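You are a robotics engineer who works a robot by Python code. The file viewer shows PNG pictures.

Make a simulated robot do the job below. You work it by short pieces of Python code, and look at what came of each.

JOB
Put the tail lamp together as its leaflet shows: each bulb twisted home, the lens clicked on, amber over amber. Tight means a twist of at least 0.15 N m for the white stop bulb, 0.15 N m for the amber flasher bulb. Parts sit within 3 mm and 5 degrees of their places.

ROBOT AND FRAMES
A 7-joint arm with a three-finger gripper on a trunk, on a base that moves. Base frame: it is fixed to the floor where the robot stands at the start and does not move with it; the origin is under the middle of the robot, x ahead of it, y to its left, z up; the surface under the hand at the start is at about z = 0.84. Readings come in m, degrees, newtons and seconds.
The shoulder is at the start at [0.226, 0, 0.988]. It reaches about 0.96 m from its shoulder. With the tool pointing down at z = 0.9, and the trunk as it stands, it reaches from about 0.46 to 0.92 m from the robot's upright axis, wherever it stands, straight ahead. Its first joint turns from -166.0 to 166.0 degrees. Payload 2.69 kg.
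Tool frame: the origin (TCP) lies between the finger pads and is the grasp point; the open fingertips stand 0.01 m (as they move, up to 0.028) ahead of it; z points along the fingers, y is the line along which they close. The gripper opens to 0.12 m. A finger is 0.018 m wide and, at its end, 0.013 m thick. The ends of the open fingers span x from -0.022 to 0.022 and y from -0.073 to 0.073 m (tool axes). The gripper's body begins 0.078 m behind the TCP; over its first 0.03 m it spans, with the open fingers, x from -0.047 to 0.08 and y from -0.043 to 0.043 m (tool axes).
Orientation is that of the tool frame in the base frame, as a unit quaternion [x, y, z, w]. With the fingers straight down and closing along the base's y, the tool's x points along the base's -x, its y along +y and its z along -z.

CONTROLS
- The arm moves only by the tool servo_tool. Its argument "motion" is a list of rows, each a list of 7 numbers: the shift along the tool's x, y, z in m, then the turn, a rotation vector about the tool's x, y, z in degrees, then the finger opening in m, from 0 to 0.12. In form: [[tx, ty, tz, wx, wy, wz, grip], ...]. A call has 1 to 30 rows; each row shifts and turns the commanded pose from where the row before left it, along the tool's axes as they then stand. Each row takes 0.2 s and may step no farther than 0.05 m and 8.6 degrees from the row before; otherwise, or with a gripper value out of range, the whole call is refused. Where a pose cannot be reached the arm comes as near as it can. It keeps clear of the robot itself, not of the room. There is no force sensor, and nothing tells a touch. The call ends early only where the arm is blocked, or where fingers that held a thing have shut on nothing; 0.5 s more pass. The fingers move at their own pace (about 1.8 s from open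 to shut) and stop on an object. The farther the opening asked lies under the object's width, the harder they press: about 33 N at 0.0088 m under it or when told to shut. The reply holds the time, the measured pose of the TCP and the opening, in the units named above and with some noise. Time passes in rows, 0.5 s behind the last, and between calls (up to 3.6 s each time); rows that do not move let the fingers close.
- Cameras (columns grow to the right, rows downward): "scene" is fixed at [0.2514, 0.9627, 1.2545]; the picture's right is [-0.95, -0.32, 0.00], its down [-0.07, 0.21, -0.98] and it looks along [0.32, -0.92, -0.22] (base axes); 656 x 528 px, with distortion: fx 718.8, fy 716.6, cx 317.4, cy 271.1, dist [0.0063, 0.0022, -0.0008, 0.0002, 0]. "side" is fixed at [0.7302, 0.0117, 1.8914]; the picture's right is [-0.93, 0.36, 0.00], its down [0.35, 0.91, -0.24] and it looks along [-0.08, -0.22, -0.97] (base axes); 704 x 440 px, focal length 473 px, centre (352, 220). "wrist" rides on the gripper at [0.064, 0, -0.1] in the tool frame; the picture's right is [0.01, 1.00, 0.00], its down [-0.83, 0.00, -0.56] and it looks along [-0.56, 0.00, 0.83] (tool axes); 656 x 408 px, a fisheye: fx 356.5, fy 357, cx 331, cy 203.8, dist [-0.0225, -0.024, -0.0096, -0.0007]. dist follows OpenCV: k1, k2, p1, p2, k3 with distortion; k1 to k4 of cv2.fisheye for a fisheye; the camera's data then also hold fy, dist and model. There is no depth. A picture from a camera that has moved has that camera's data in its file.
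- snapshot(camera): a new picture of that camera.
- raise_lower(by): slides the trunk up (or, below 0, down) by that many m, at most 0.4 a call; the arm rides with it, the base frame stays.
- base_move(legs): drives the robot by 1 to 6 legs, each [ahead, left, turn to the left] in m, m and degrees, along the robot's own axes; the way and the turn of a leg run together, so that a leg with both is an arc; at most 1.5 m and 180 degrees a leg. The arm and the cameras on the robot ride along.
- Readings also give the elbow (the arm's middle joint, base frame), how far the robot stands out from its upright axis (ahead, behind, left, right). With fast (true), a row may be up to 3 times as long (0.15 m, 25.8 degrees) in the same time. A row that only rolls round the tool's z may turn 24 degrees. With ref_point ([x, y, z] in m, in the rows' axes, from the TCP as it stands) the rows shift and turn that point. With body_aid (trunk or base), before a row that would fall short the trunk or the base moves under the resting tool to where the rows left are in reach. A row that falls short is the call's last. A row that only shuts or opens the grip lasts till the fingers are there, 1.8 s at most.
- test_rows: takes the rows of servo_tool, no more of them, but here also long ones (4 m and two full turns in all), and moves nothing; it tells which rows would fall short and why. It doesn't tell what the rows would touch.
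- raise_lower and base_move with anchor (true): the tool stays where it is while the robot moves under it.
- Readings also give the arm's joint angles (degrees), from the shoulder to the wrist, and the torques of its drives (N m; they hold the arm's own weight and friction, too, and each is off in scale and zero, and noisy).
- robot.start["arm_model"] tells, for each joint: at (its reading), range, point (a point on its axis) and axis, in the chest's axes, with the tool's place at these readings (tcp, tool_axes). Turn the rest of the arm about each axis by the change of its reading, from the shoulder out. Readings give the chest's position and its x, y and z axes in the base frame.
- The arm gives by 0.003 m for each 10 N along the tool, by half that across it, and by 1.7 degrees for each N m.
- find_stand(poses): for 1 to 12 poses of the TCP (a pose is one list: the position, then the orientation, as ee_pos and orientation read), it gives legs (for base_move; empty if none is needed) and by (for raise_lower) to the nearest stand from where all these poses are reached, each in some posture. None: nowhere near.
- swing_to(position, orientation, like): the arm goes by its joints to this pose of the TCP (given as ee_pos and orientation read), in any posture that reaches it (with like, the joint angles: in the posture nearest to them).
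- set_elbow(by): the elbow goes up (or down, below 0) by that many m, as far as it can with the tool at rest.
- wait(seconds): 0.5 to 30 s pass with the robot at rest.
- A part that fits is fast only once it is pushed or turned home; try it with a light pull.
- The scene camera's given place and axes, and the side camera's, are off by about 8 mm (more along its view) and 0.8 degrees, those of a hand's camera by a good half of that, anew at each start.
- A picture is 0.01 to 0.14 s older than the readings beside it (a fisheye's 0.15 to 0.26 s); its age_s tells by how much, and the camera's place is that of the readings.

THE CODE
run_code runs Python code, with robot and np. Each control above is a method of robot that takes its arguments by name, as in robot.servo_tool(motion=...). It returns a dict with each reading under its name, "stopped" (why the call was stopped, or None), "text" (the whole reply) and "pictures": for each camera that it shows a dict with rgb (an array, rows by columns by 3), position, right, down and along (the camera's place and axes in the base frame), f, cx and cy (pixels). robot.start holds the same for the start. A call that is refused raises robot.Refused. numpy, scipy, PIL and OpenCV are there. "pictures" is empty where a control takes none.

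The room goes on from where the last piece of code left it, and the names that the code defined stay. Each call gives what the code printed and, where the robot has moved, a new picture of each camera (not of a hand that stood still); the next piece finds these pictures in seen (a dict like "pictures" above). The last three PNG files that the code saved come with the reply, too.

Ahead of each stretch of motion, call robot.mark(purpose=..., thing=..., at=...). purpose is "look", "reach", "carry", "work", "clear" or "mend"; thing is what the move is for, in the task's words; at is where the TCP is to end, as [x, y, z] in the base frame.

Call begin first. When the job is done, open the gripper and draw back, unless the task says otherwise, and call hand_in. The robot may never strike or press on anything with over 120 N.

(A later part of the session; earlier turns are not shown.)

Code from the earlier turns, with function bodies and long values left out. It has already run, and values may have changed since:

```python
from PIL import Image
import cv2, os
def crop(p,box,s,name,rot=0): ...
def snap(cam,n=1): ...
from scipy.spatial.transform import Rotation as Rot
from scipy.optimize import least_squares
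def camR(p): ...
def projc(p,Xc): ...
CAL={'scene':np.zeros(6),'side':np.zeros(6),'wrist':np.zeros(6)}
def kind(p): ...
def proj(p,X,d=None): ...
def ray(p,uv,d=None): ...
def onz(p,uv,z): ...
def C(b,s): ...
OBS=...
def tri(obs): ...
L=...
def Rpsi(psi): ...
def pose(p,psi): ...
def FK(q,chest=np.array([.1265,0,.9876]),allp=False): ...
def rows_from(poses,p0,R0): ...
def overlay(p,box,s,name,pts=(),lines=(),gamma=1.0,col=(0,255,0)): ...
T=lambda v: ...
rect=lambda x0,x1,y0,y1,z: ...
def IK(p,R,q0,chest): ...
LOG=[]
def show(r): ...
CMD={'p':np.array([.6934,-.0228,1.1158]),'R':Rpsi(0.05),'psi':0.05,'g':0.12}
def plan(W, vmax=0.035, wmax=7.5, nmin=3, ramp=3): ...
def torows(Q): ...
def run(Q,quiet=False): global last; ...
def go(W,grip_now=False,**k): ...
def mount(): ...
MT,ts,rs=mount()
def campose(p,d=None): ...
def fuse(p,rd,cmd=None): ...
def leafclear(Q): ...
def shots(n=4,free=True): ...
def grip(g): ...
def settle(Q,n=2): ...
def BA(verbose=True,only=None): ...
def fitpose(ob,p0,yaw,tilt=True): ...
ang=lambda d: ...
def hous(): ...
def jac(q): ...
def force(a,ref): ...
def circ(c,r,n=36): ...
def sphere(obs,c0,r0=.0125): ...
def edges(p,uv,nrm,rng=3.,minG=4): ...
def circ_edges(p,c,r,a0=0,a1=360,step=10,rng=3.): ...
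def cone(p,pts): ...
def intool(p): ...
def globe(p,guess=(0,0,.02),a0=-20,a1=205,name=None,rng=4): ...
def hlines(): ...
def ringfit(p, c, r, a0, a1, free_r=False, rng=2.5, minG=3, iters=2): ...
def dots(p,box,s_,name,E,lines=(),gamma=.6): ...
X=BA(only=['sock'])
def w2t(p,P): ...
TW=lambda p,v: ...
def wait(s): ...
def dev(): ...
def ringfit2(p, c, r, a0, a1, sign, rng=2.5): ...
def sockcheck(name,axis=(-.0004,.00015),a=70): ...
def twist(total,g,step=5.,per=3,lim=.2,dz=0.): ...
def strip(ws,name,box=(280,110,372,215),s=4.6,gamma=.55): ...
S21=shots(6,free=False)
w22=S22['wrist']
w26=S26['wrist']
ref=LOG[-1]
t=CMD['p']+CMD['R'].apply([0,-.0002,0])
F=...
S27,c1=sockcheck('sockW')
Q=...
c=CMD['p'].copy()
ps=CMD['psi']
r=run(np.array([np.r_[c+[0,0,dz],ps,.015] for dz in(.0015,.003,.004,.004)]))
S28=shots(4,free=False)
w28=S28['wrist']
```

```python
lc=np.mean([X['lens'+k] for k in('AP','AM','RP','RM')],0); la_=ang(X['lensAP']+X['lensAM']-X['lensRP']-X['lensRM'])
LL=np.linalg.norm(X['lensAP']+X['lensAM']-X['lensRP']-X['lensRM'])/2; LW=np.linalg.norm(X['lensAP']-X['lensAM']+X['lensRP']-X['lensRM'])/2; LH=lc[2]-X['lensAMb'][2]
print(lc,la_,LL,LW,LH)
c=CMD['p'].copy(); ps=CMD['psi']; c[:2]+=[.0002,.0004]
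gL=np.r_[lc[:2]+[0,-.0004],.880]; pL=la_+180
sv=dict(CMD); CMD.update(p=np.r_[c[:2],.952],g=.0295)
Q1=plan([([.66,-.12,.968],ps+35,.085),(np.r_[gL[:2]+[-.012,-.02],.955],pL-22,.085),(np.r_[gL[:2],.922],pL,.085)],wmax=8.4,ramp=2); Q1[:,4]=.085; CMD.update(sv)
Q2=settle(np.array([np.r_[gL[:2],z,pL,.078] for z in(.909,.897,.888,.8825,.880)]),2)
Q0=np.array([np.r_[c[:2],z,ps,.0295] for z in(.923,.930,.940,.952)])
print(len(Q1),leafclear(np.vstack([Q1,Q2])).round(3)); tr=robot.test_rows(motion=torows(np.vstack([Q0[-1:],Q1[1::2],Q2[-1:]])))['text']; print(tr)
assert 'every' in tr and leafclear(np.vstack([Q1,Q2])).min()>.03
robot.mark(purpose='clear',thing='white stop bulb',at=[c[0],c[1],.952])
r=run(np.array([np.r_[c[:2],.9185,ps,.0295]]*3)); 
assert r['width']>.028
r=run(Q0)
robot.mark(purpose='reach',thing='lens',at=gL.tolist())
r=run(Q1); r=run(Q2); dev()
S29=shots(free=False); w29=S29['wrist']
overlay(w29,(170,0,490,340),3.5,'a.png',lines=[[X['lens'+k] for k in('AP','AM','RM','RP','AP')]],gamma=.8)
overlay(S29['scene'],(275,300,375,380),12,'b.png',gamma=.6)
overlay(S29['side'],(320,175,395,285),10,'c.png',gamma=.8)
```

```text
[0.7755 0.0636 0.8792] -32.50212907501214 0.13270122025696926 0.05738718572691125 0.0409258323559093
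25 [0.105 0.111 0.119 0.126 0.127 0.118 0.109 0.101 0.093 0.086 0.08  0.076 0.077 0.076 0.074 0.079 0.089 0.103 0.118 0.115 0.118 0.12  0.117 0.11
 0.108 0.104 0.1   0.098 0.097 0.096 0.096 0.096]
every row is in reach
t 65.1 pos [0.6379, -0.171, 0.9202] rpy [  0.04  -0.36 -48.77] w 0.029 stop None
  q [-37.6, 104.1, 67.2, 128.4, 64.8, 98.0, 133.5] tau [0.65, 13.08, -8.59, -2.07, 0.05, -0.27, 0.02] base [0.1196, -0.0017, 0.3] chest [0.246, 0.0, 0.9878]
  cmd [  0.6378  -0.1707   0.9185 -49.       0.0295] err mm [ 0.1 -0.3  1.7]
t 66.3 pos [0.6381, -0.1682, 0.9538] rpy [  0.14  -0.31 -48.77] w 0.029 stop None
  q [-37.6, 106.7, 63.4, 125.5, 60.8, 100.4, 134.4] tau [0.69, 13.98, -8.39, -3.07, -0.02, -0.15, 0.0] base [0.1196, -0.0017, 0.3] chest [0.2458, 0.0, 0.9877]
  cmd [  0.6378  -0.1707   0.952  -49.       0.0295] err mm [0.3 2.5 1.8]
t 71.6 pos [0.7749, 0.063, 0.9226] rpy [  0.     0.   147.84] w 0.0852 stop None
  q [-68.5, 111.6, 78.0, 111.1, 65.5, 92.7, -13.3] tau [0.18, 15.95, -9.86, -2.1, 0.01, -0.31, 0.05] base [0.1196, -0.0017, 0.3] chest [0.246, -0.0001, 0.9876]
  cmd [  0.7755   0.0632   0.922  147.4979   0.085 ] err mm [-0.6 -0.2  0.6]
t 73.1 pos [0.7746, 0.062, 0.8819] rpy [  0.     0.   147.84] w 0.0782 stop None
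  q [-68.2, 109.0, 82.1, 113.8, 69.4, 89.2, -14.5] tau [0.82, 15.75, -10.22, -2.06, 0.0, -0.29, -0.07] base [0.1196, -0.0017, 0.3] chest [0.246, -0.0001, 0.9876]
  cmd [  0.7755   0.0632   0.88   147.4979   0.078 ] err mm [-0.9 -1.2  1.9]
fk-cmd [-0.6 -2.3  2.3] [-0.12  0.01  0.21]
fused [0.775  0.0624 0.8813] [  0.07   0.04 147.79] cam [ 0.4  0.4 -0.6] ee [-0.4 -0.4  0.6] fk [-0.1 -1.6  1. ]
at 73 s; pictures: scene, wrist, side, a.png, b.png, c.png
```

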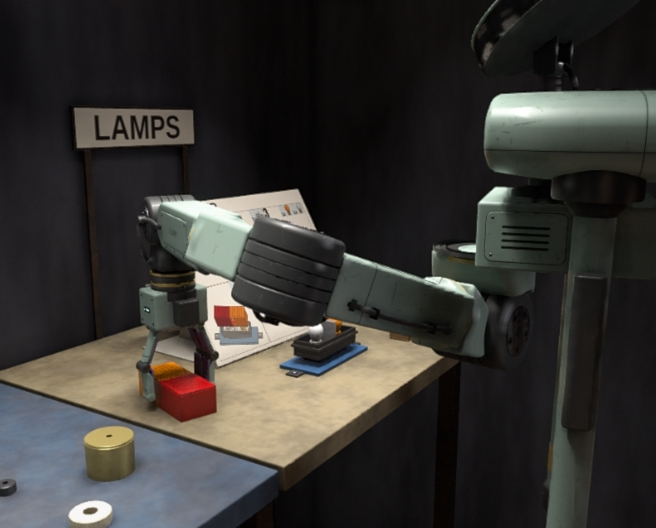

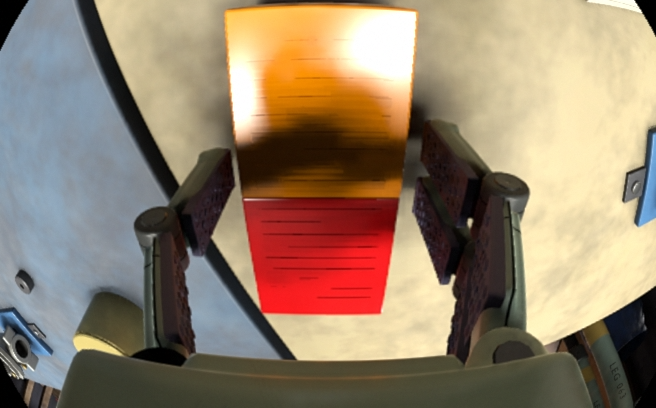

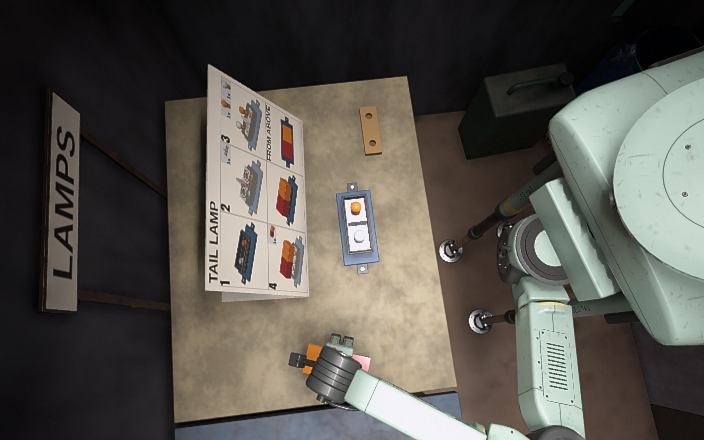

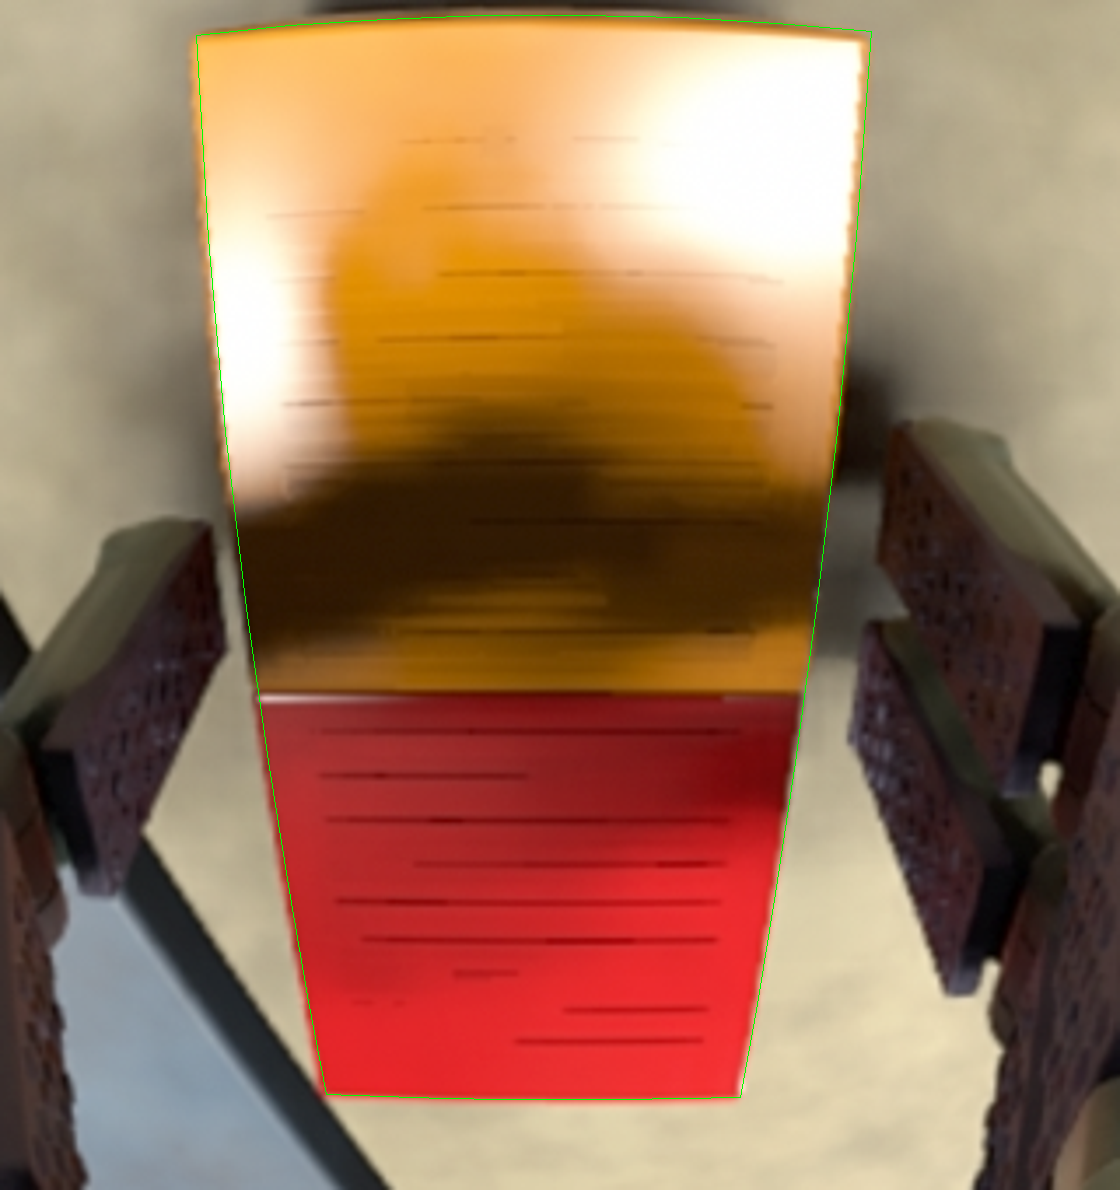

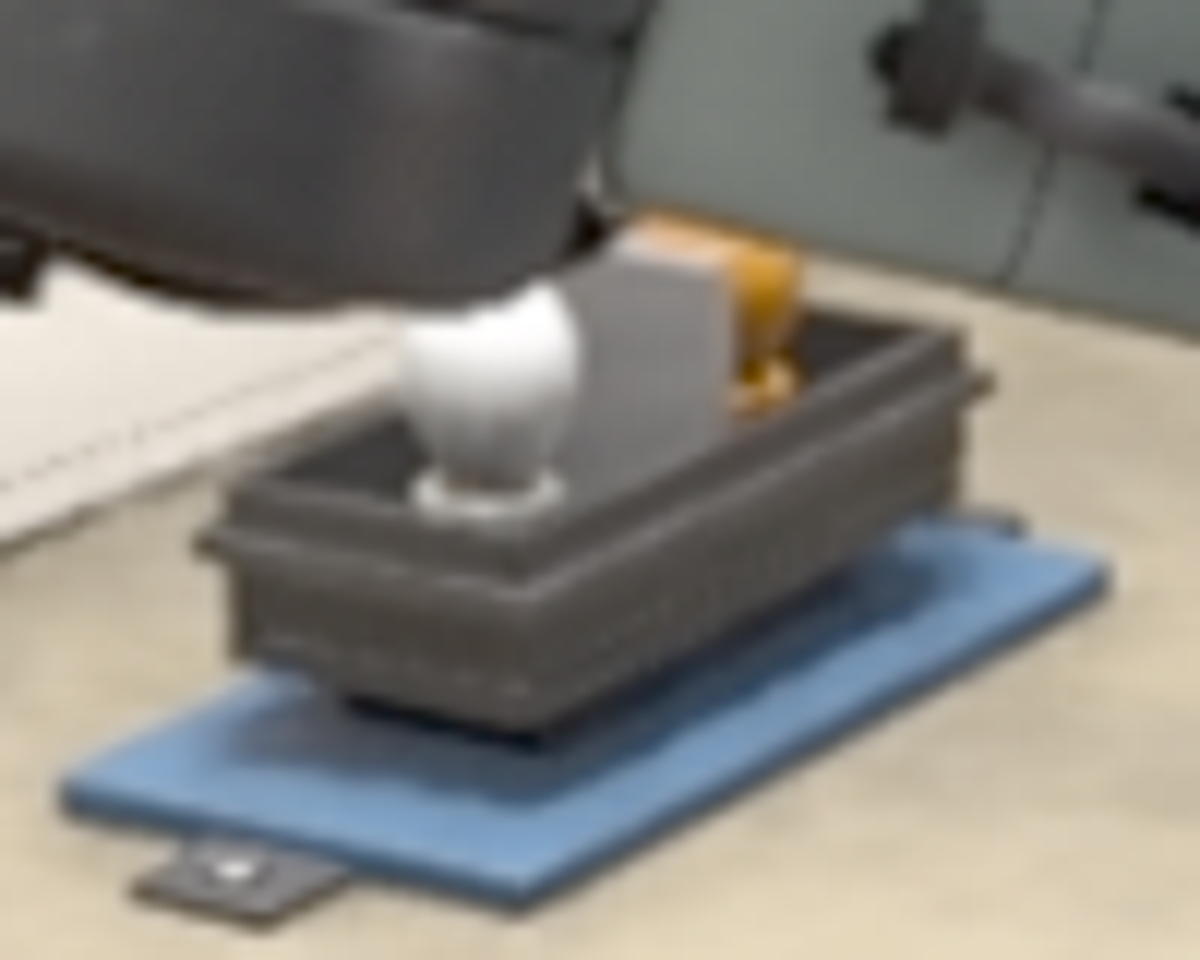

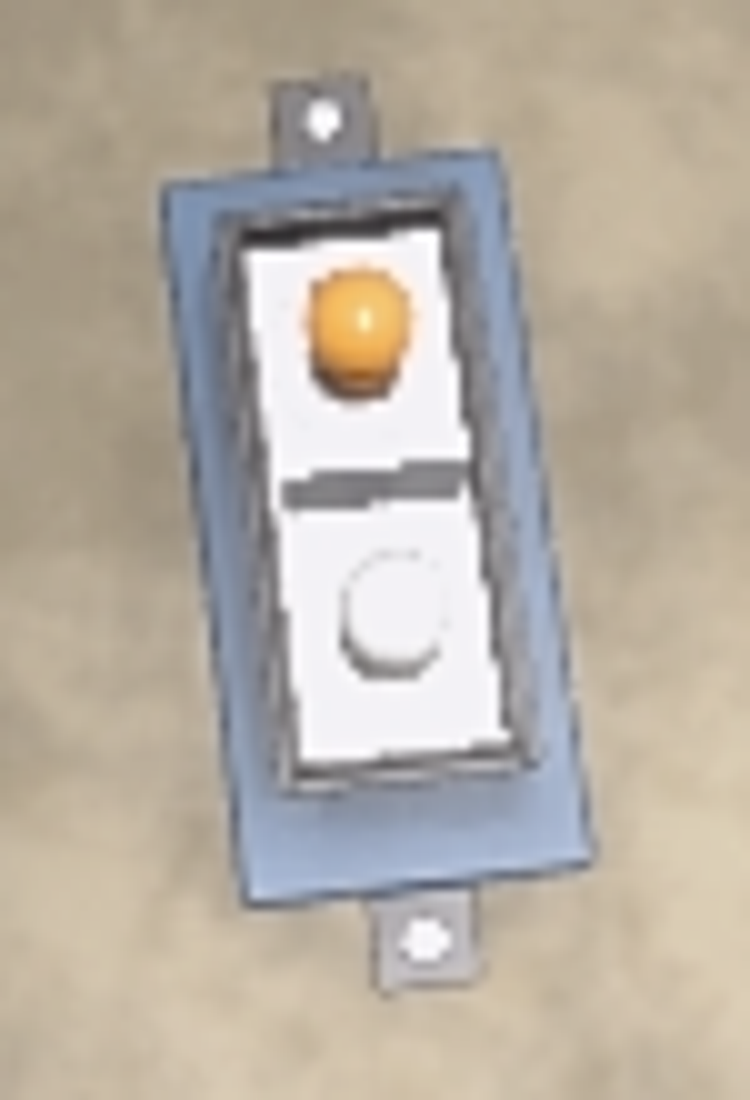

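```python
def lensfit(p,x0=(0,0,.002,0,0,0),name=None,dims=None):
    m=intool(p); x=np.array(x0,float); L_,W_=dims or (LL,LW)
    segs=[(np.array([L_/2,-W_/2,0]),np.array([-L_/2,-W_/2,0])),(np.array([L_/2,W_/2,0]),np.array([-L_/2,W_/2,0])),(np.array([L_/2,-W_/2,0]),np.array([L_/2,W_/2,0])),(np.array([-L_/2,-W_/2,0]),np.array([-L_/2,W_/2,0])),(np.array([0,-W_/2,0]),np.array([0,W_/2,0]))]
    Tf=lambda x,P:x[:3]+Rot.from_rotvec(x[3:],degrees=True).apply(P)
    for rng in(6,2.5,2):
        D=[]
        for a,b in segs:
            for s in np.linspace(.05,.95,22):
                P=a+s*(b-a); u=proj(m,Tf(x,P))[0]; d=proj(m,Tf(x,P+.01*(b-a)))[0]-u; d/=np.linalg.norm(d); n=np.array([-d[1],d[0]])
                if u[1]<1.5: continue
                e=edges(m,[u],[n],rng,6)
                if e: D.append((P,e[0],n))
        PP=np.array([d[0] for d in D]);EE=np.array([d[1] for d in D]);NN=np.array([d[2] for d in D])
        s=least_squares(lambda x:((proj(m,Tf(x,PP))-EE)*NN).sum(1),x,loss='cauchy',f_scale=.4,x_scale='jac'); x=s.x
    print('lens top in tool mm',(x[:3]*1000).round(2),'rot',x[3:].round(2),'med',np.median(np.abs(s.fun)).round(2),len(D))
    if name: dots(m,(170,0,490,340),3.5,name,EE,[Tf(x,rect(-L_/2,L_/2,-W_/2,W_/2,0))],gamma=.8)
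    return x
x29=lensfit(w29,(0,-.0013,.002,0,0,0))
t=CMD['p']+CMD['R'].apply([x29[0],x29[1],.001]); ps=CMD['psi']-x29[5]
r=run(np.array([np.r_[t,ps,.066]]*2)); r=grip(.045); r=wait(.5); dev()
S30=shots(free=False); w30=S30['wrist']; x30=lensfit(w30,(0,0,.001,0,0,0),'a.png')
```

```text
lens top in tool mm [-0.66 -1.53  2.37] rot [ 0.39 -0.04  0.4 ] med 0.21 110
t 73.7 pos [0.7737, 0.0643, 0.8802] rpy [  0.11   0.03 147.37] w 0.0661 stop None
  q [-68.4, 108.8, 82.2, 113.7, 69.6, 89.3, -13.7] tau [1.08, 15.5, -9.89, -1.66, 0.06, -0.27, -0.01] base [0.1196, -0.0017, 0.3] chest [0.246, 0.0, 0.9876]
  cmd [  0.7757   0.0648   0.879  147.0951   0.066 ] err mm [-2.  -0.5  1.2]
t 74.4 pos [0.7755, 0.0635, 0.8792] rpy [  0.11   0.03 147.37] w 0.0582 stop None
  q [-68.4, 108.8, 82.3, 113.8, 69.7, 89.2, -13.7] tau [0.77, 16.32, -10.23, -2.18, 0.05, -0.27, -0.04] base [0.1196, -0.0017, 0.3] chest [0.246, 0.0, 0.9876]
  cmd [  0.7757   0.0648   0.879  147.0951   0.045 ] err mm [-0.2 -1.3  0.2]
t 74.9 pos [0.7756, 0.0635, 0.8792] rpy [  0.11   0.03 147.37] w 0.0582 stop None
  q [-68.4, 108.8, 82.3, 113.8, 69.7, 89.2, -13.7] tau [0.88, 15.68, -10.03, -1.65, 0.07, -0.23, -0.03] base [0.1196, -0.0017, 0.3] chest [0.246, 0.0, 0.9876]
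fk-cmd [-0.7 -1.4  1.3] [-0.03  0.04  0.08]
fused [0.7753 0.0644 0.8794] [  0.06  -0.   147.28] cam [-0.3  0.9  0.2] ee [ 0.3 -0.9 -0.2] fk [-0.2 -0.9  0.9]
lens top in tool mm [ 0.51  0.3  -0.22] rot [0.44 0.72 0.4 ] med 0.3 104
at 75 s; pictures: scene, wrist, side, a.png
```

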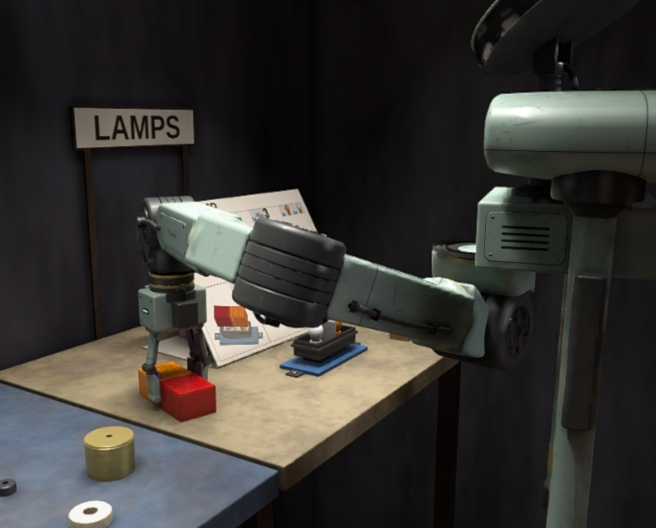

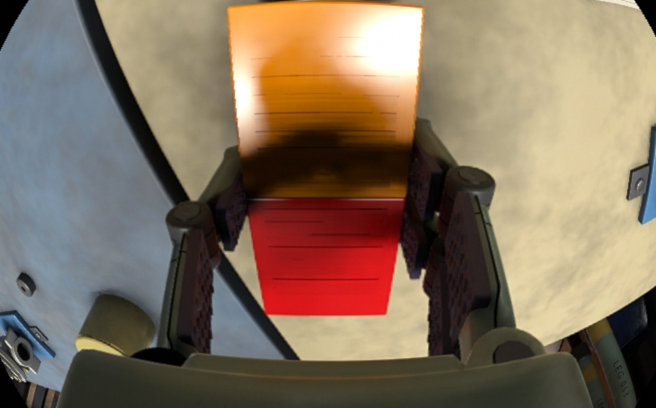

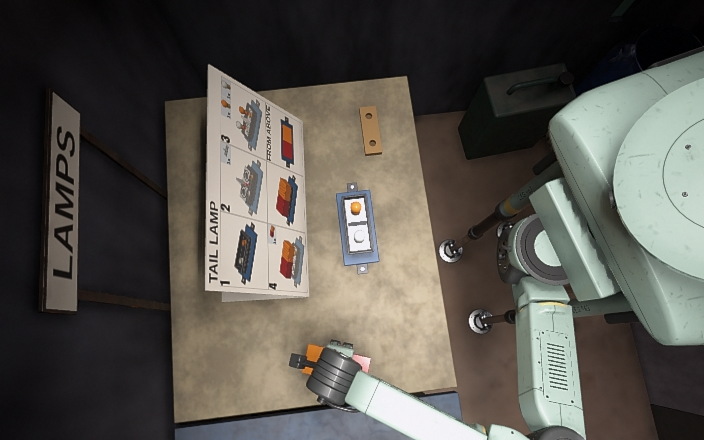

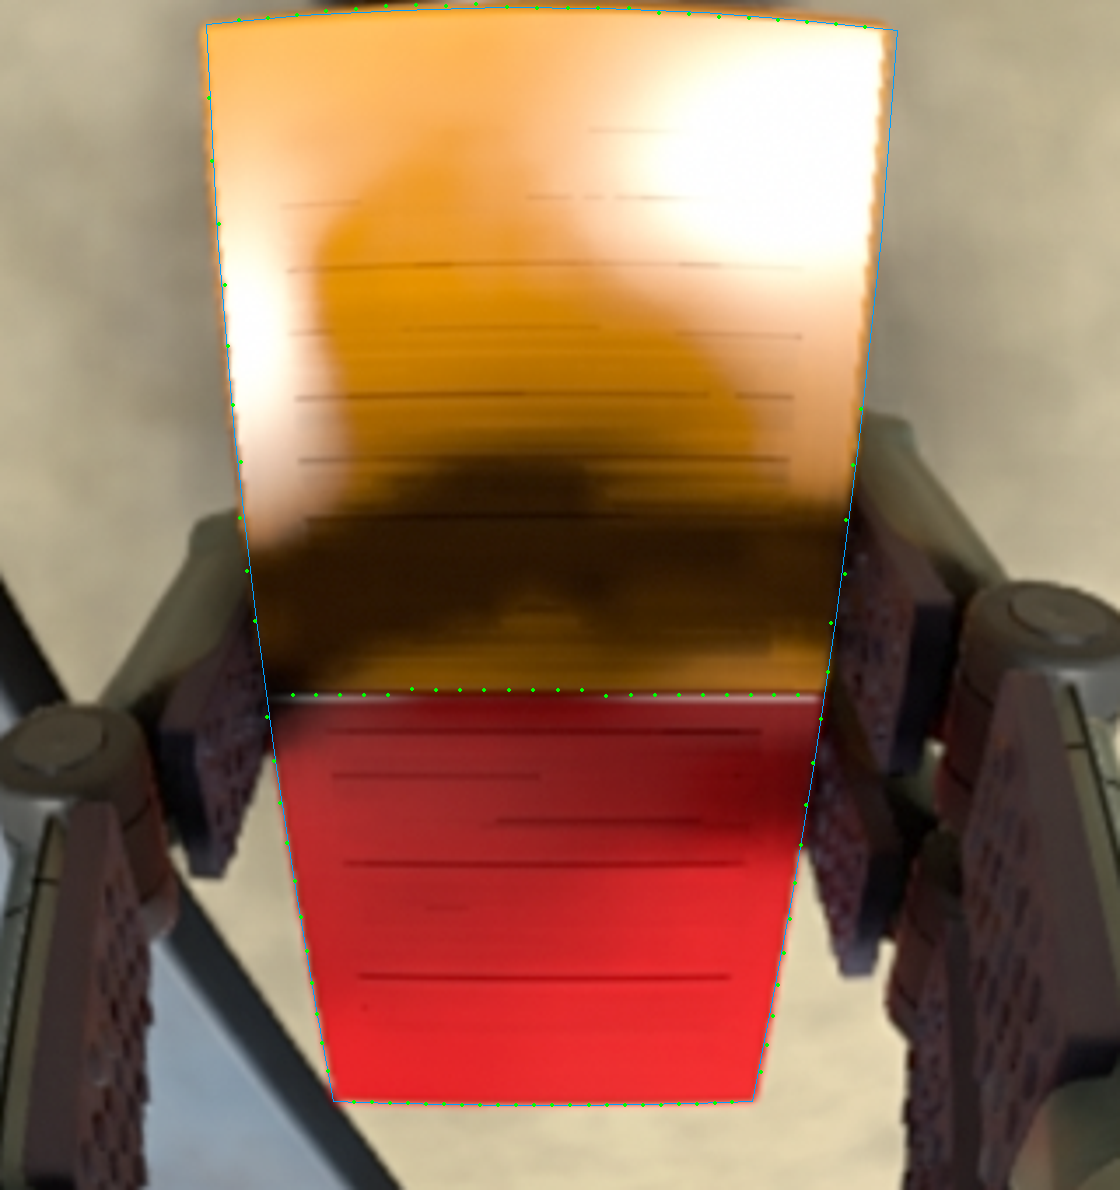

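```python
c=CMD['p'].copy(); ps=CMD['psi']; tL=np.array([.6302,-.2016]); pF=76.75; g=.045
robot.mark(purpose='carry',thing='lens',at=[tL[0],tL[1],.918])
Q0=np.array([np.r_[c+[0,0,dz],ps,g] for dz in(.004,.013)])
sv=dict(CMD); CMD.update(p=Q0[-1,:3].copy())
Q1=plan([([.762,.04,.945],ps-7,g),([.675,-.12,.982],pF+18,g),(np.r_[tL+[.002,.004],.977],pF+.6,g),(np.r_[tL,.962],pF,g)],vmax=.033,wmax=8,ramp=2.2); CMD.update(sv)
Q=settle(np.vstack([Q0,Q1,[np.r_[tL,z,pF,g] for z in(.955,.948,.941,.936,.9325,.931)]]),2); print(Q[:,:4]); print(leafclear(Q).min())
tr=robot.test_rows(motion=torows(Q))['text']; print(tr); assert 'every' in tr and leafclear(Q).min()>.03
r=run(Q); dev()
S31=shots(6,free=False); w31=S31['wrist']; x31=lensfit(w31,x30,'a.png')
def lensworld(w,x):
    Tf=lambda P:TW(w,x[:3]+Rot.from_rotvec([0,0,x[5]],degrees=True).apply(P))
    top=Tf(rect(-LL/2,LL/2,-LW/2,LW/2,0)); bot=Tf(rect(-LL/2,LL/2,-LW/2,LW/2,LH))
    print('lens bottom centre',bot[:4].mean(0),'yaw',ang(bot[0]-bot[1])); return [top,bot]+[[top[i],bot[i]] for i in range(4)]
ln=lensworld(w31,x31)
overlay(S31['scene'],(280,300,370,375),13,'b.png',lines=ln,gamma=.6)
overlay(S31['scene'],(280,300,370,375),13,'c.png',gamma=.6)
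```

```text
[[  0.7757   0.0648   0.883  147.0951]
 [  0.7757   0.0648   0.892  147.0951]
 [  0.7741   0.062    0.9016 146.285 ]
 [  0.7696   0.0538   0.9244 143.9799]
 [  0.7596   0.0357   0.9478 138.8768]
 [  0.7456   0.01     0.9599 131.3363]
 [  0.7314  -0.0162   0.9681 123.6082]
 [  0.7171  -0.0426   0.9742 115.8801]
 [  0.7024  -0.0697   0.9785 108.1521]
 [  0.6873  -0.0976   0.9812 100.5223]
 [  0.672   -0.1255   0.982   93.3955]
 [  0.6565  -0.1534   0.9815  86.8193]
 [  0.641   -0.1812   0.9798  80.6079]
 [  0.6311  -0.1998   0.9719  76.9912]
 [  0.6302  -0.2016   0.962   76.75  ]
 [  0.6302  -0.2016   0.955   76.75  ]
 [  0.6302  -0.2016   0.948   76.75  ]
 [  0.6302  -0.2016   0.941   76.75  ]
 [  0.6302  -0.2016   0.936   76.75  ]
 [  0.6302  -0.2016   0.9325  76.75  ]
 [  0.6302  -0.2016   0.931   76.75  ]
 [  0.6302  -0.2016   0.931   76.75  ]
 [  0.6302  -0.2016   0.931   76.75  ]]
0.07900089291841736
every row is in reach
t 79.6 pos [0.6294, -0.2013, 0.9301] rpy [ 0.41 -0.03 77.09] w 0.0582 stop None
  q [-33.6, 110.8, 69.5, 125.3, 60.9, 93.6, 6.7] tau [0.85, 13.61, -9.12, -3.22, 0.04, -0.21, -0.05] base [0.1196, -0.0017, 0.3] chest [0.246, 0.0, 0.9879]
  cmd [ 0.6302 -0.2016  0.931  76.75    0.045 ] err mm [-0.8  0.3 -0.9]
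fk-cmd [-0.  -1.6  0.2] [0.1  0.41 0.12]
fused [ 0.6294 -0.2013  0.9305] [ 0.4  -0.03 76.98] cam [ 0.  -0.   0.4] ee [-0.   0.  -0.4] fk [ 0.7 -1.9  0.8]
lens top in tool mm [ 0.98  0.13 -0.21] rot [-0.01  0.39  0.03] med 0.11 91
lens bottom centre [ 0.6288 -0.2022  0.8898] yaw 76.94756242842348
at 80 s; pictures: scene, wrist, side, a.png, b.png, c.png
```

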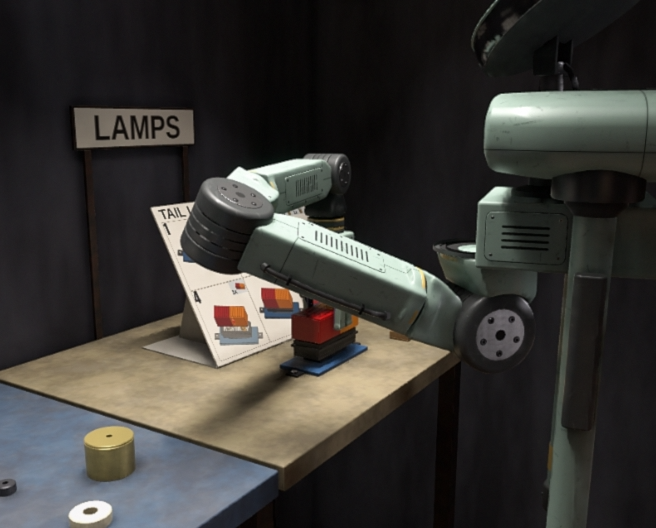

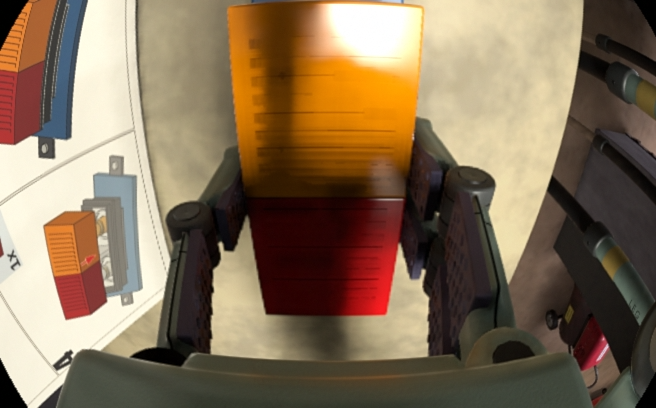

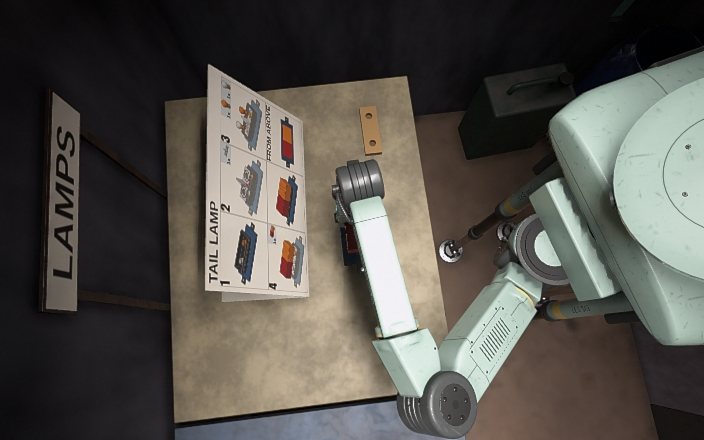

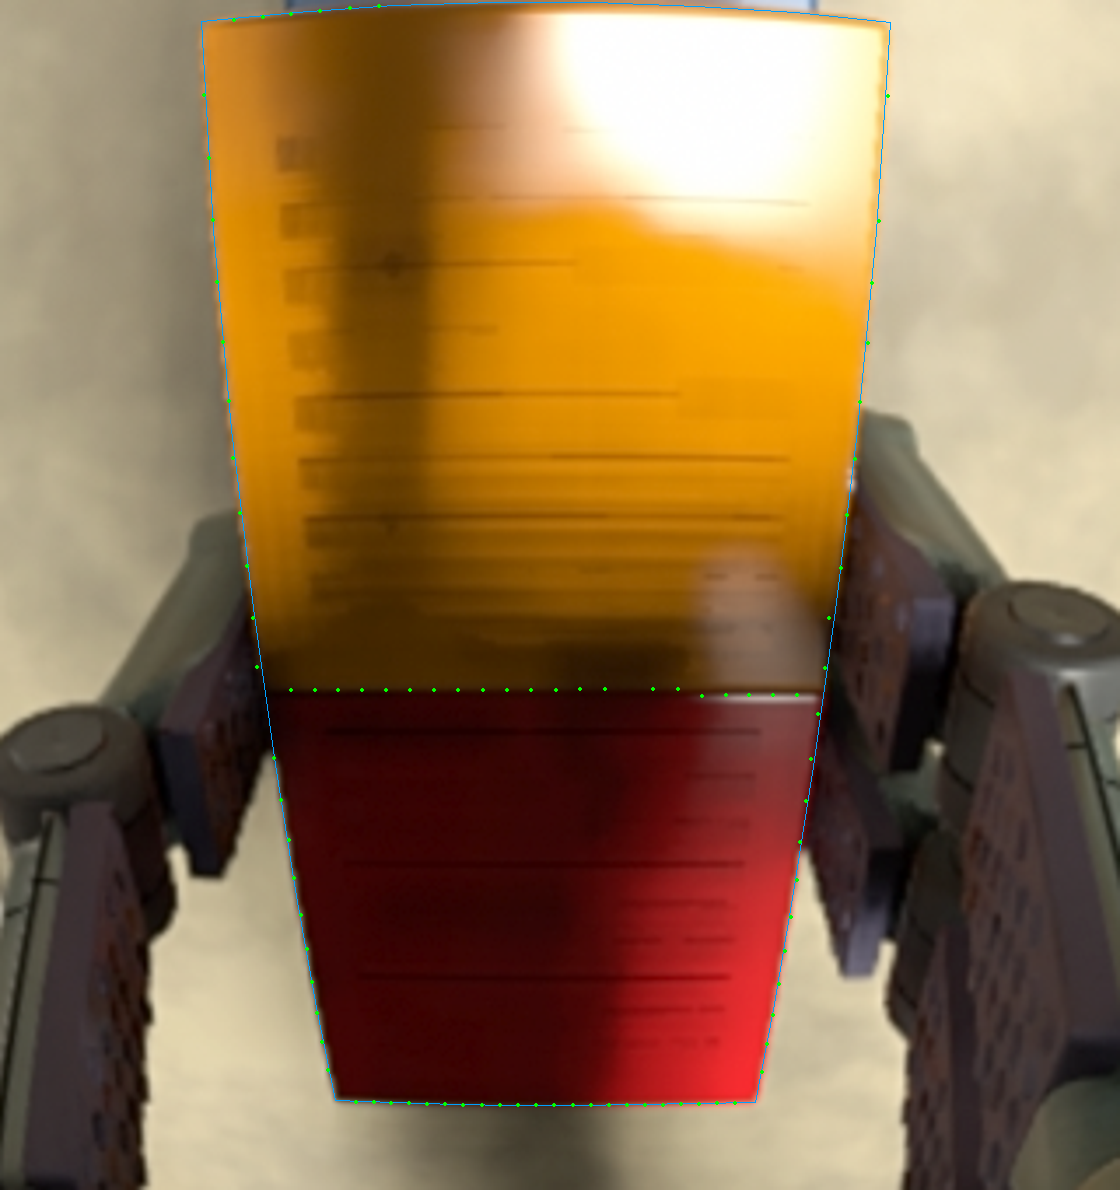

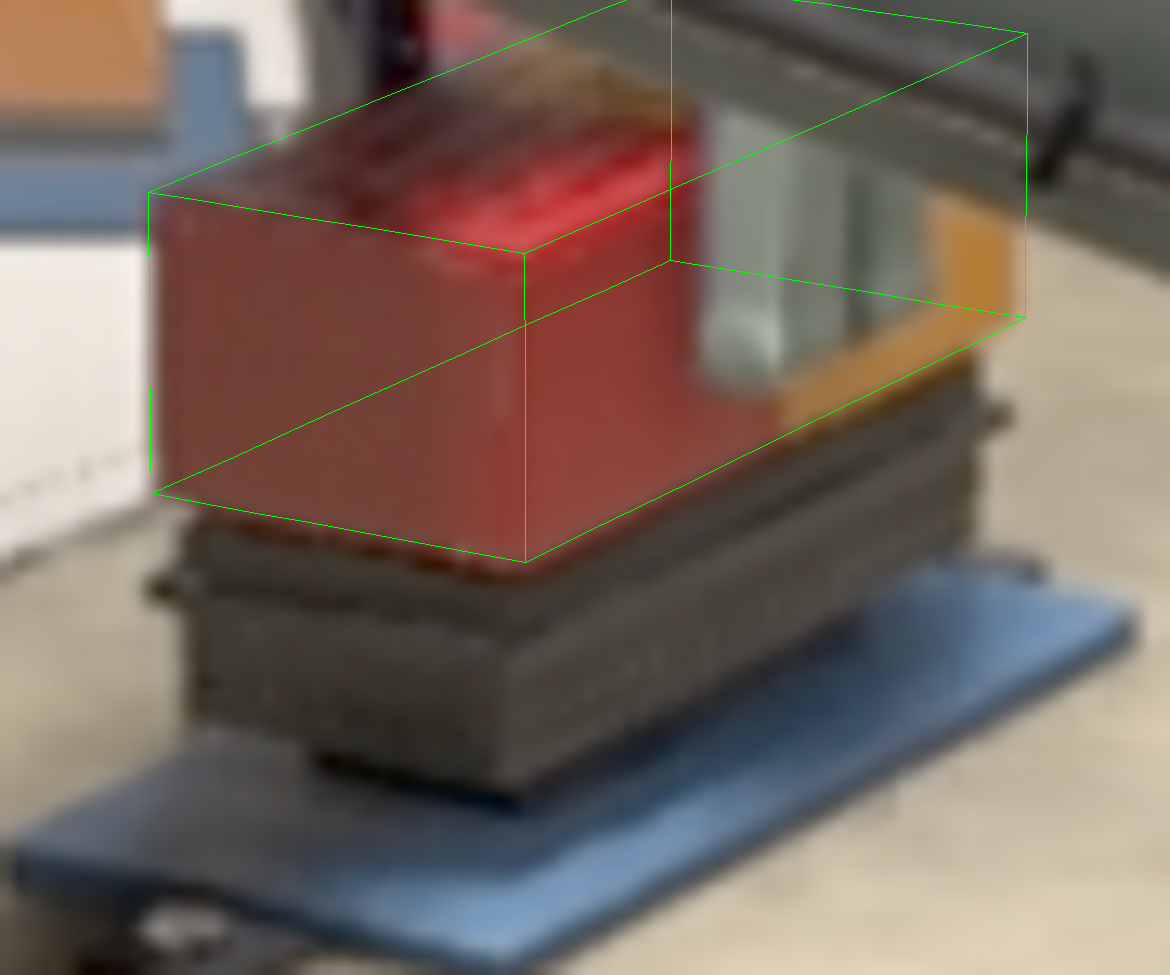

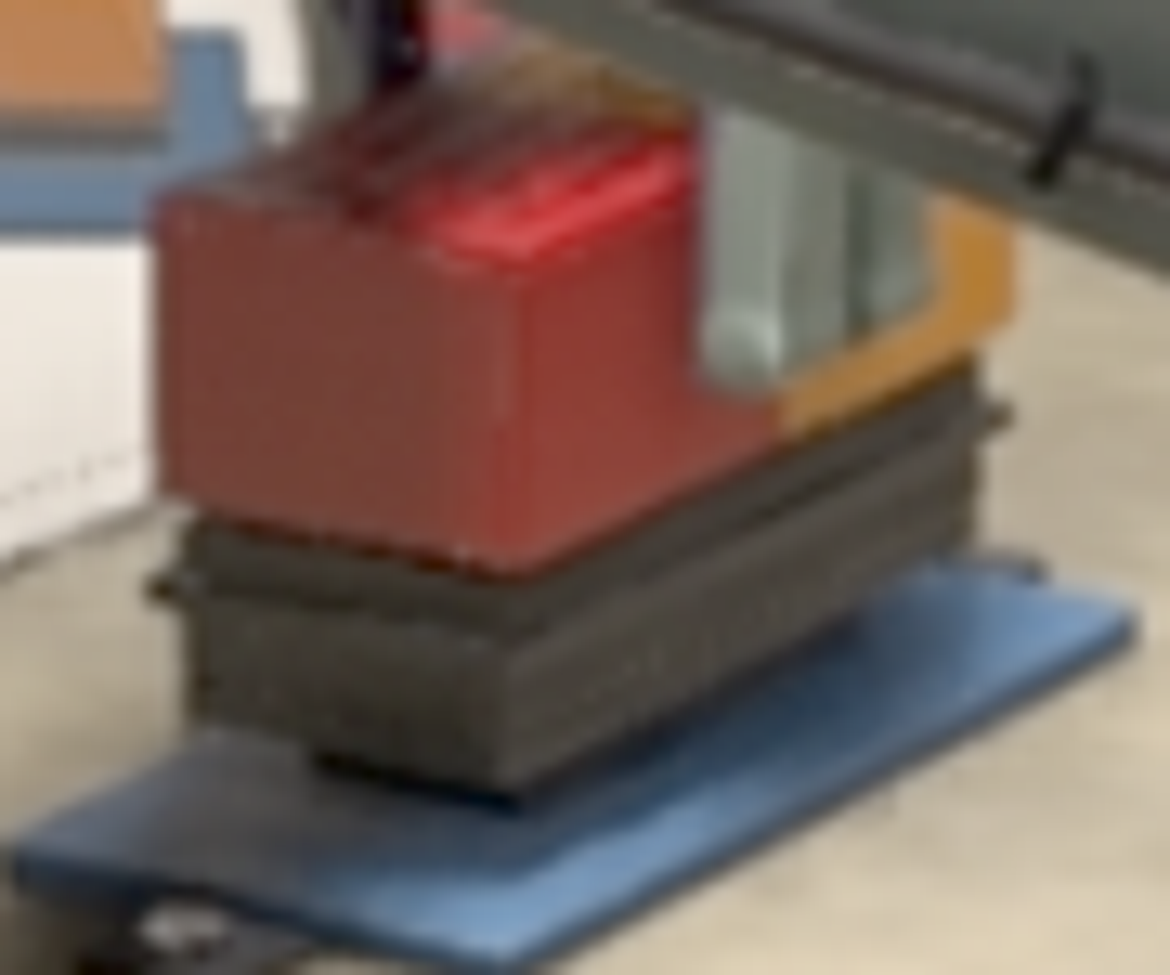

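```python
w21=S21['wrist']; w27=S27['wrist']
a22=C((230,0),4.5); a21=C((220,0),3.5)
for n,uv in {'scrM':a22(345,29),'plNM':a22(659,69),'plFM':a22(82,182),'sockW':a22(520,985)}.items(): OBS[n].append((w22,uv,.5))
for n,uv in {'scrM':a21(331,20),'plFM':a21(67,140),'plNM':a21(621,83)}.items(): OBS[n].append((w21,uv,.5))
OBS['sockW'].append((w26,proj(MT,[-.00011,.00005,.05862])[0],.4))
w22['stale']=3
for w in(w21,w26,w31): w['stale']=1.3
LF={n:tri(L[n]) for n in L}; A=LF['lfBotP']; nn=np.cross(LF['lfTopP']-A,LF['lfBotM']-A); nn/=np.linalg.norm(nn)
e1=(LF['lfBotM']-A)/np.linalg.norm(LF['lfBotM']-A); e2=np.cross(nn,e1); e2*=np.sign(e2[2])
res=.0005; U,V=np.meshgrid(np.arange(0,.30,res),np.arange(0,.13,res)); PL=A+U[...,None]*e1+V[...,None]*e2
def rectify(w):
    uv=proj(w,PL.reshape(-1,3)).reshape(U.shape+(2,)).astype(np.float32)
    ok=(uv[...,0]>3)&(uv[...,1]>3)&(uv[...,1]<345)&(uv[...,0]<162)&(np.hypot(uv[...,0]-331,uv[...,1]-204)<352)
    return cv2.remap(cv2.cvtColor(w['rgb'],cv2.COLOR_RGB2GRAY),uv[...,0],uv[...,1],cv2.INTER_CUBIC),cv2.erode(ok.astype(np.uint8),np.ones((31,31),np.uint8))
R31,M31=rectify(w31); pts=cv2.goodFeaturesToTrack(R31,14,.03,22,mask=M31,blockSize=7).reshape(-1,2); print(len(pts))
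P3=lambda q:A+q[0]*res*e1+q[1]*res*e2
ims=[R31]; new={i:[(w31,proj(w31,P3(q))[0],.35)] for i,q in enumerate(pts)}
for w in(w21,w22,w26):
    Rw,Mw=rectify(w); ims.append(Rw)
    for i,q in enumerate(pts):
        x,y=map(int,q); h=11; s_=7
        if y<h+s_ or x<h+s_ or y>=R31.shape[0]-h-s_ or not Mw[y,x]: continue
        cc=cv2.matchTemplate(Rw[y-h-s_:y+h+s_+1,x-h-s_:x+h+s_+1],R31[y-h:y+h+1,x-h:x+h+1],cv2.TM_CCOEFF_NORMED); j,k=np.unravel_index(cc.argmax(),cc.shape)
        if cc.max()<.93 or min(j,k)==0 or max(j,k)==2*s_: continue
        sub=lambda a,b,c_:(a-c_)/(2*(a-2*b+c_)); d=np.array([k-s_+sub(*cc[j,k-1:k+2]),j-s_+sub(*cc[j-1:j+2,k])])
        new[i].append((w,proj(w,P3(q+d))[0],.35))
for i in new:
    if len(new[i])>=3: OBS['lf%d'%i]=new[i]
Image.fromarray(np.vstack([np.hstack(ims[:2]),np.hstack(ims[2:])])).save('a.png')
X=BA(only=['lf','sock']); hous()
def t2w(p,P):
    t,R=campose(p); tm,Rm=campose(MT); return (np.array(P)-tm)@Rm@R.T+t
b0=t2w(w31,x31[:3]+[0,0,LH]); print('lens bottom',b0,ang(b0-t2w(w31,x31[:3]+[.1,0,LH])))
hcx=np.array([.6299,-.2013]); ax=np.array([np.cos(np.radians(76.38)),np.sin(np.radians(76.38))]); ay=np.array([ax[1],-ax[0]])
for u in(242.9,402.9): print('plate edge lateral',(onz(w31,(u,.5),X['plFM'][2])[:2]-hcx)@ay)
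```

```text
14
cost 92.19938019149863 366 zt 0.02793066318391363
scene [ 1.4 -2.4 12.8] [ 0.78  0.19 -0.12] sd [2.6 2.6 2. ] [0.11 0.12 0.11]
side [ 1.3  2.4 -4.5] [-0.17  0.3  -0.37] sd [4.4 4.2 1.8] [0.22 0.24 0.12]
wrist [ 1.   0.2 -7.9] [0.31 0.38 0.06] sd [0.4 0.6 1. ] [0.11 0.1  0.09]
 dn [ 0.3  0.4 -0.2] [-0.02  0.02  0.04]
 dn [-0.4 -0.  -1.5] [-0.06 -0.    0.09]
 dn [ 0.4  0.3 -0.1] [ 0.    0.01 -0.06]
 dn [-0.2 -0.6  0.3] [0.   0.03 0.03]
 dn [-0.  -0.5  0.3] [ 0.03 -0.02  0.  ]
 dn [ 0.4 -0.2  0.1] [-0.06 -0.01  0.  ]
 dn [ 0.1 -0.1  0.1] [ 0.01  0.02 -0.01]
 dn [-0.   0.4  0.2] [-0.01  0.    0.03]
 dn [-0.2 -0.2 -0.1] [ 0.02 -0.02 -0.  ]
 dn [-0.3 -0.1  0.1] [ 0.02  0.01 -0.11]
 dn [ 1.5 -0.6 -0.9] [ 0.23 -0.04  0.  ]
 dn [ 0.2 -0.  -0.2] [ 0.01  0.   -0.01]
 dn [-0.2  1.9 -2.5] [ 0.09 -0.06  0.17]
 dn [-0.4 -0.4 -0. ] [ 0.   -0.04  0.04]
tool res [[0.7, -0.1], [0.9, 1.9], [-0.4, -0.8], [-1.0, 0.2], [-0.4, -0.8], [-0.8, 1.1]]
sockW [ 0.6376 -0.1703  0.8805] [0.3 0.3 1.2] [0.1, 0.1, 0.1, 0.1, 1.8, 0.3, 0.1, 0.3, 0.0]
sockA [ 0.6223 -0.2322  0.8803] [0.3 0.3 1.2] [0.3, 0.1, 0.3, 0.3, 1.6, 0.4, 0.4, 0.9]
lf0 [ 0.7728 -0.2437  0.8994] [1.5 0.5 1.7] [0.0, 0.1, 0.0, 0.1]
lf1 [ 0.8089 -0.2086  0.9416] [2.3 0.8 1.7] [0.1, 0.1, 0.0]
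lf2 [ 0.7724 -0.2591  0.9067] [1.4 0.5 1.7] [0.1, 0.0, 0.0, 0.0]
lf3 [ 0.7645 -0.2479  0.8879] [1.4 0.5 1.8] [0.0, 0.1, 0.0, 0.0]
lf4 [ 0.7809 -0.2052  0.8929] [1.6 0.7 1.9] [0.0, 0.1, 0.1, 0.0]
lf6 [ 0.7928 -0.2129  0.9165] [1.8 0.7 1.7] [0.0, 0.1, 0.1, 0.0]
lf7 [ 0.7645 -0.2141  0.8701] [1.4 0.6 2. ] [0.1, 0.0, 0.0]
lf8 [ 0.7745 -0.2068  0.883 ] [1.5 0.7 1.9] [0.1, 0.0, 0.0]
lf11 [ 0.7827 -0.1787  0.8821] [1.7 1.  2. ] [0.0, 0.1, 0.0]
lf12 [ 0.7571 -0.2165  0.8589] [1.3 0.6 2. ] [0.1, 0.1, 0.1]
sock [ 0.63   -0.2013  0.8804] 76.1421125415477 0.06380659933830443
scr [ 0.6298 -0.2011  0.8437] 76.34847894713937
pl [ 0.6295 -0.2012  0.8447] 76.3575271183425 0.16890143560867876 0.1690385118118082 0.07780955627661079 0.07849320631508909
rim [ 0.6301 -0.2013  0.8859] 76.2789477481733 0.12484661168252659 0.12545515713523028 0.04997876340718973 0.04983504863357306
lens bottom [ 0.6292 -0.2026  0.8896] 76.92570784715906
plate edge lateral 0.04388576038740333
plate edge lateral -0.03976917595376093
at 80 s; pictures: a.png
```

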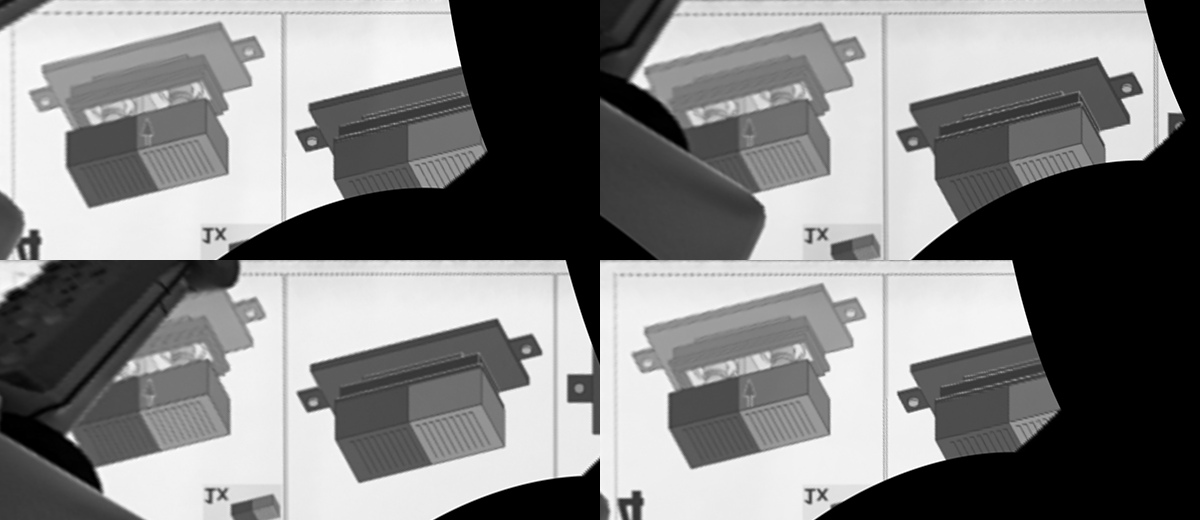

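```python
overlay(w31,(220,0,435,30),6,'a.png',lines=[[X['plFM'],X['plFP']],[X['plNM'],X['plNP']]])
print(w31['rgb'][0,238:256].tolist()); print(w31['rgb'][0,396:410].tolist())
for k in('F','N'):
    P=np.linspace(X['pl'+k+'M'],X['pl'+k+'P'],400); uv=proj(w31,P); print(uv[np.abs(uv[:,1]).argmin()])
```

```text
[[125, 115, 92], [124, 115, 91], [125, 115, 92], [125, 115, 92], [125, 115, 92], [124, 114, 91], [123, 113, 90], [118, 108, 86], [115, 106, 84], [112, 103, 82], [113, 104, 83], [111, 104, 86], [101, 97, 86], [76, 80, 80], [50, 61, 72], [50, 65, 82], [62, 77, 95], [69, 83, 100]]
[[195, 210, 232], [195, 210, 233], [194, 211, 234], [193, 212, 236], [175, 198, 227], [129, 154, 187], [109, 131, 157], [149, 158, 166], [198, 193, 179], [216, 202, 175], [216, 201, 169], [215, 200, 168], [214, 199, 167], [214, 199, 167]]
[252.3039   0.3592]
[402.6222  -0.1025]
at 80 s; pictures: a.png
```

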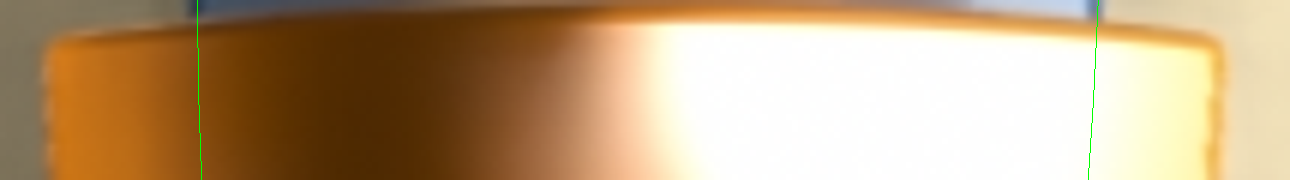

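```python
t=CMD['p']+[.0006,.0010,-.002]; pF=76.25
r=run(np.array([np.r_[t,pF,g]]*3)); dev()
def locate(w):
    Rw,Mw=rectify(w); R31,_=rectify(w31); P=[];UV=[]
    for n in X:
        if not n.startswith('lf'): continue
        tt,v=ray(w31,OBS[n][0][1]); Pp=tt+v*((A-tt)@nn)/(v@nn); q=np.array([(Pp-A)@e1,(Pp-A)@e2])/res
        x,y=np.round(q).astype(int); h=11; s_=7
        if y<h+s_ or x<h+s_ or y>=R31.shape[0]-h-s_ or not Mw[y,x]: continue
        cc=cv2.matchTemplate(Rw[y-h-s_:y+h+s_+1,x-h-s_:x+h+s_+1],R31[y-h:y+h+1,x-h:x+h+1],cv2.TM_CCOEFF_NORMED); j,k=np.unravel_index(cc.argmax(),cc.shape)
        if cc.max()<.9 or min(j,k)==0 or max(j,k)==2*s_: continue
        d=np.array([k-s_+sub(*cc[j,k-1:k+2]),j-s_+sub(*cc[j-1:j+2,k])]); P.append(X[n]); UV.append(proj(w,P3(q+d))[0])
    sn=np.r_[[.0008]*3,[np.radians(.1)]*3]
    s=least_squares(lambda d:np.r_[((proj(w,np.array(P),CAL['wrist']+d)-np.array(UV))/.2).ravel(),d/sn],np.zeros(6),x_scale=sn); w['dn']=s.x
    print('located',len(P),(s.x[:3]*1000).round(2),np.degrees(s.x[3:]).round(2),'tcp',t2w(w,[0,0,0]))
def lenscheck():
    S=shots(6,free=False); w=S['wrist']; x=lensfit(w,x31); locate(w)
    b0=t2w(w,x[:3]+[0,0,LH]); print('lens bottom',b0,ang(b0-t2w(w,x[:3]+[.1,0,LH]))-x[5])
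    overlay(S['scene'],(280,300,370,375),13,'c.png',gamma=.6); return S,b0
S32,b0=lenscheck()
```

```text
t 80.3 pos [0.6308, -0.2005, 0.9289] rpy [ 0.    0.   76.03] w 0.0582 stop None
  q [-33.9, 110.5, 69.5, 125.7, 61.5, 93.5, 7.4] tau [1.45, 13.81, -8.78, -3.12, -0.03, -0.21, -0.09] base [0.1196, -0.0017, 0.3] chest [0.246, -0.0001, 0.9879]
  cmd [ 0.6308 -0.2006  0.929  76.25    0.045 ] err mm [ 0.   0.1 -0.1]
fk-cmd [ 0.5 -1.2  0.4] [-0.05  0.03 -0.09]
fused [ 0.6307 -0.2005  0.9283] [-0.01  0.04 76.09] cam [-0.1 -0.  -0.6] ee [0.1 0.  0.6] fk [ 0.6 -1.3  1.1]
lens top in tool mm [ 1.02  0.01 -0.19] rot [0.1  0.26 0.01] med 0.13 92
located 10 [ 0.18  1.38 -1.21] [ 0.1  -0.04 -0.19] tcp [ 0.6307 -0.2002  0.93  ]
lens bottom [ 0.6305 -0.2013  0.8892] 76.22039893954747
at 80 s; pictures: scene, wrist, side, c.png
```

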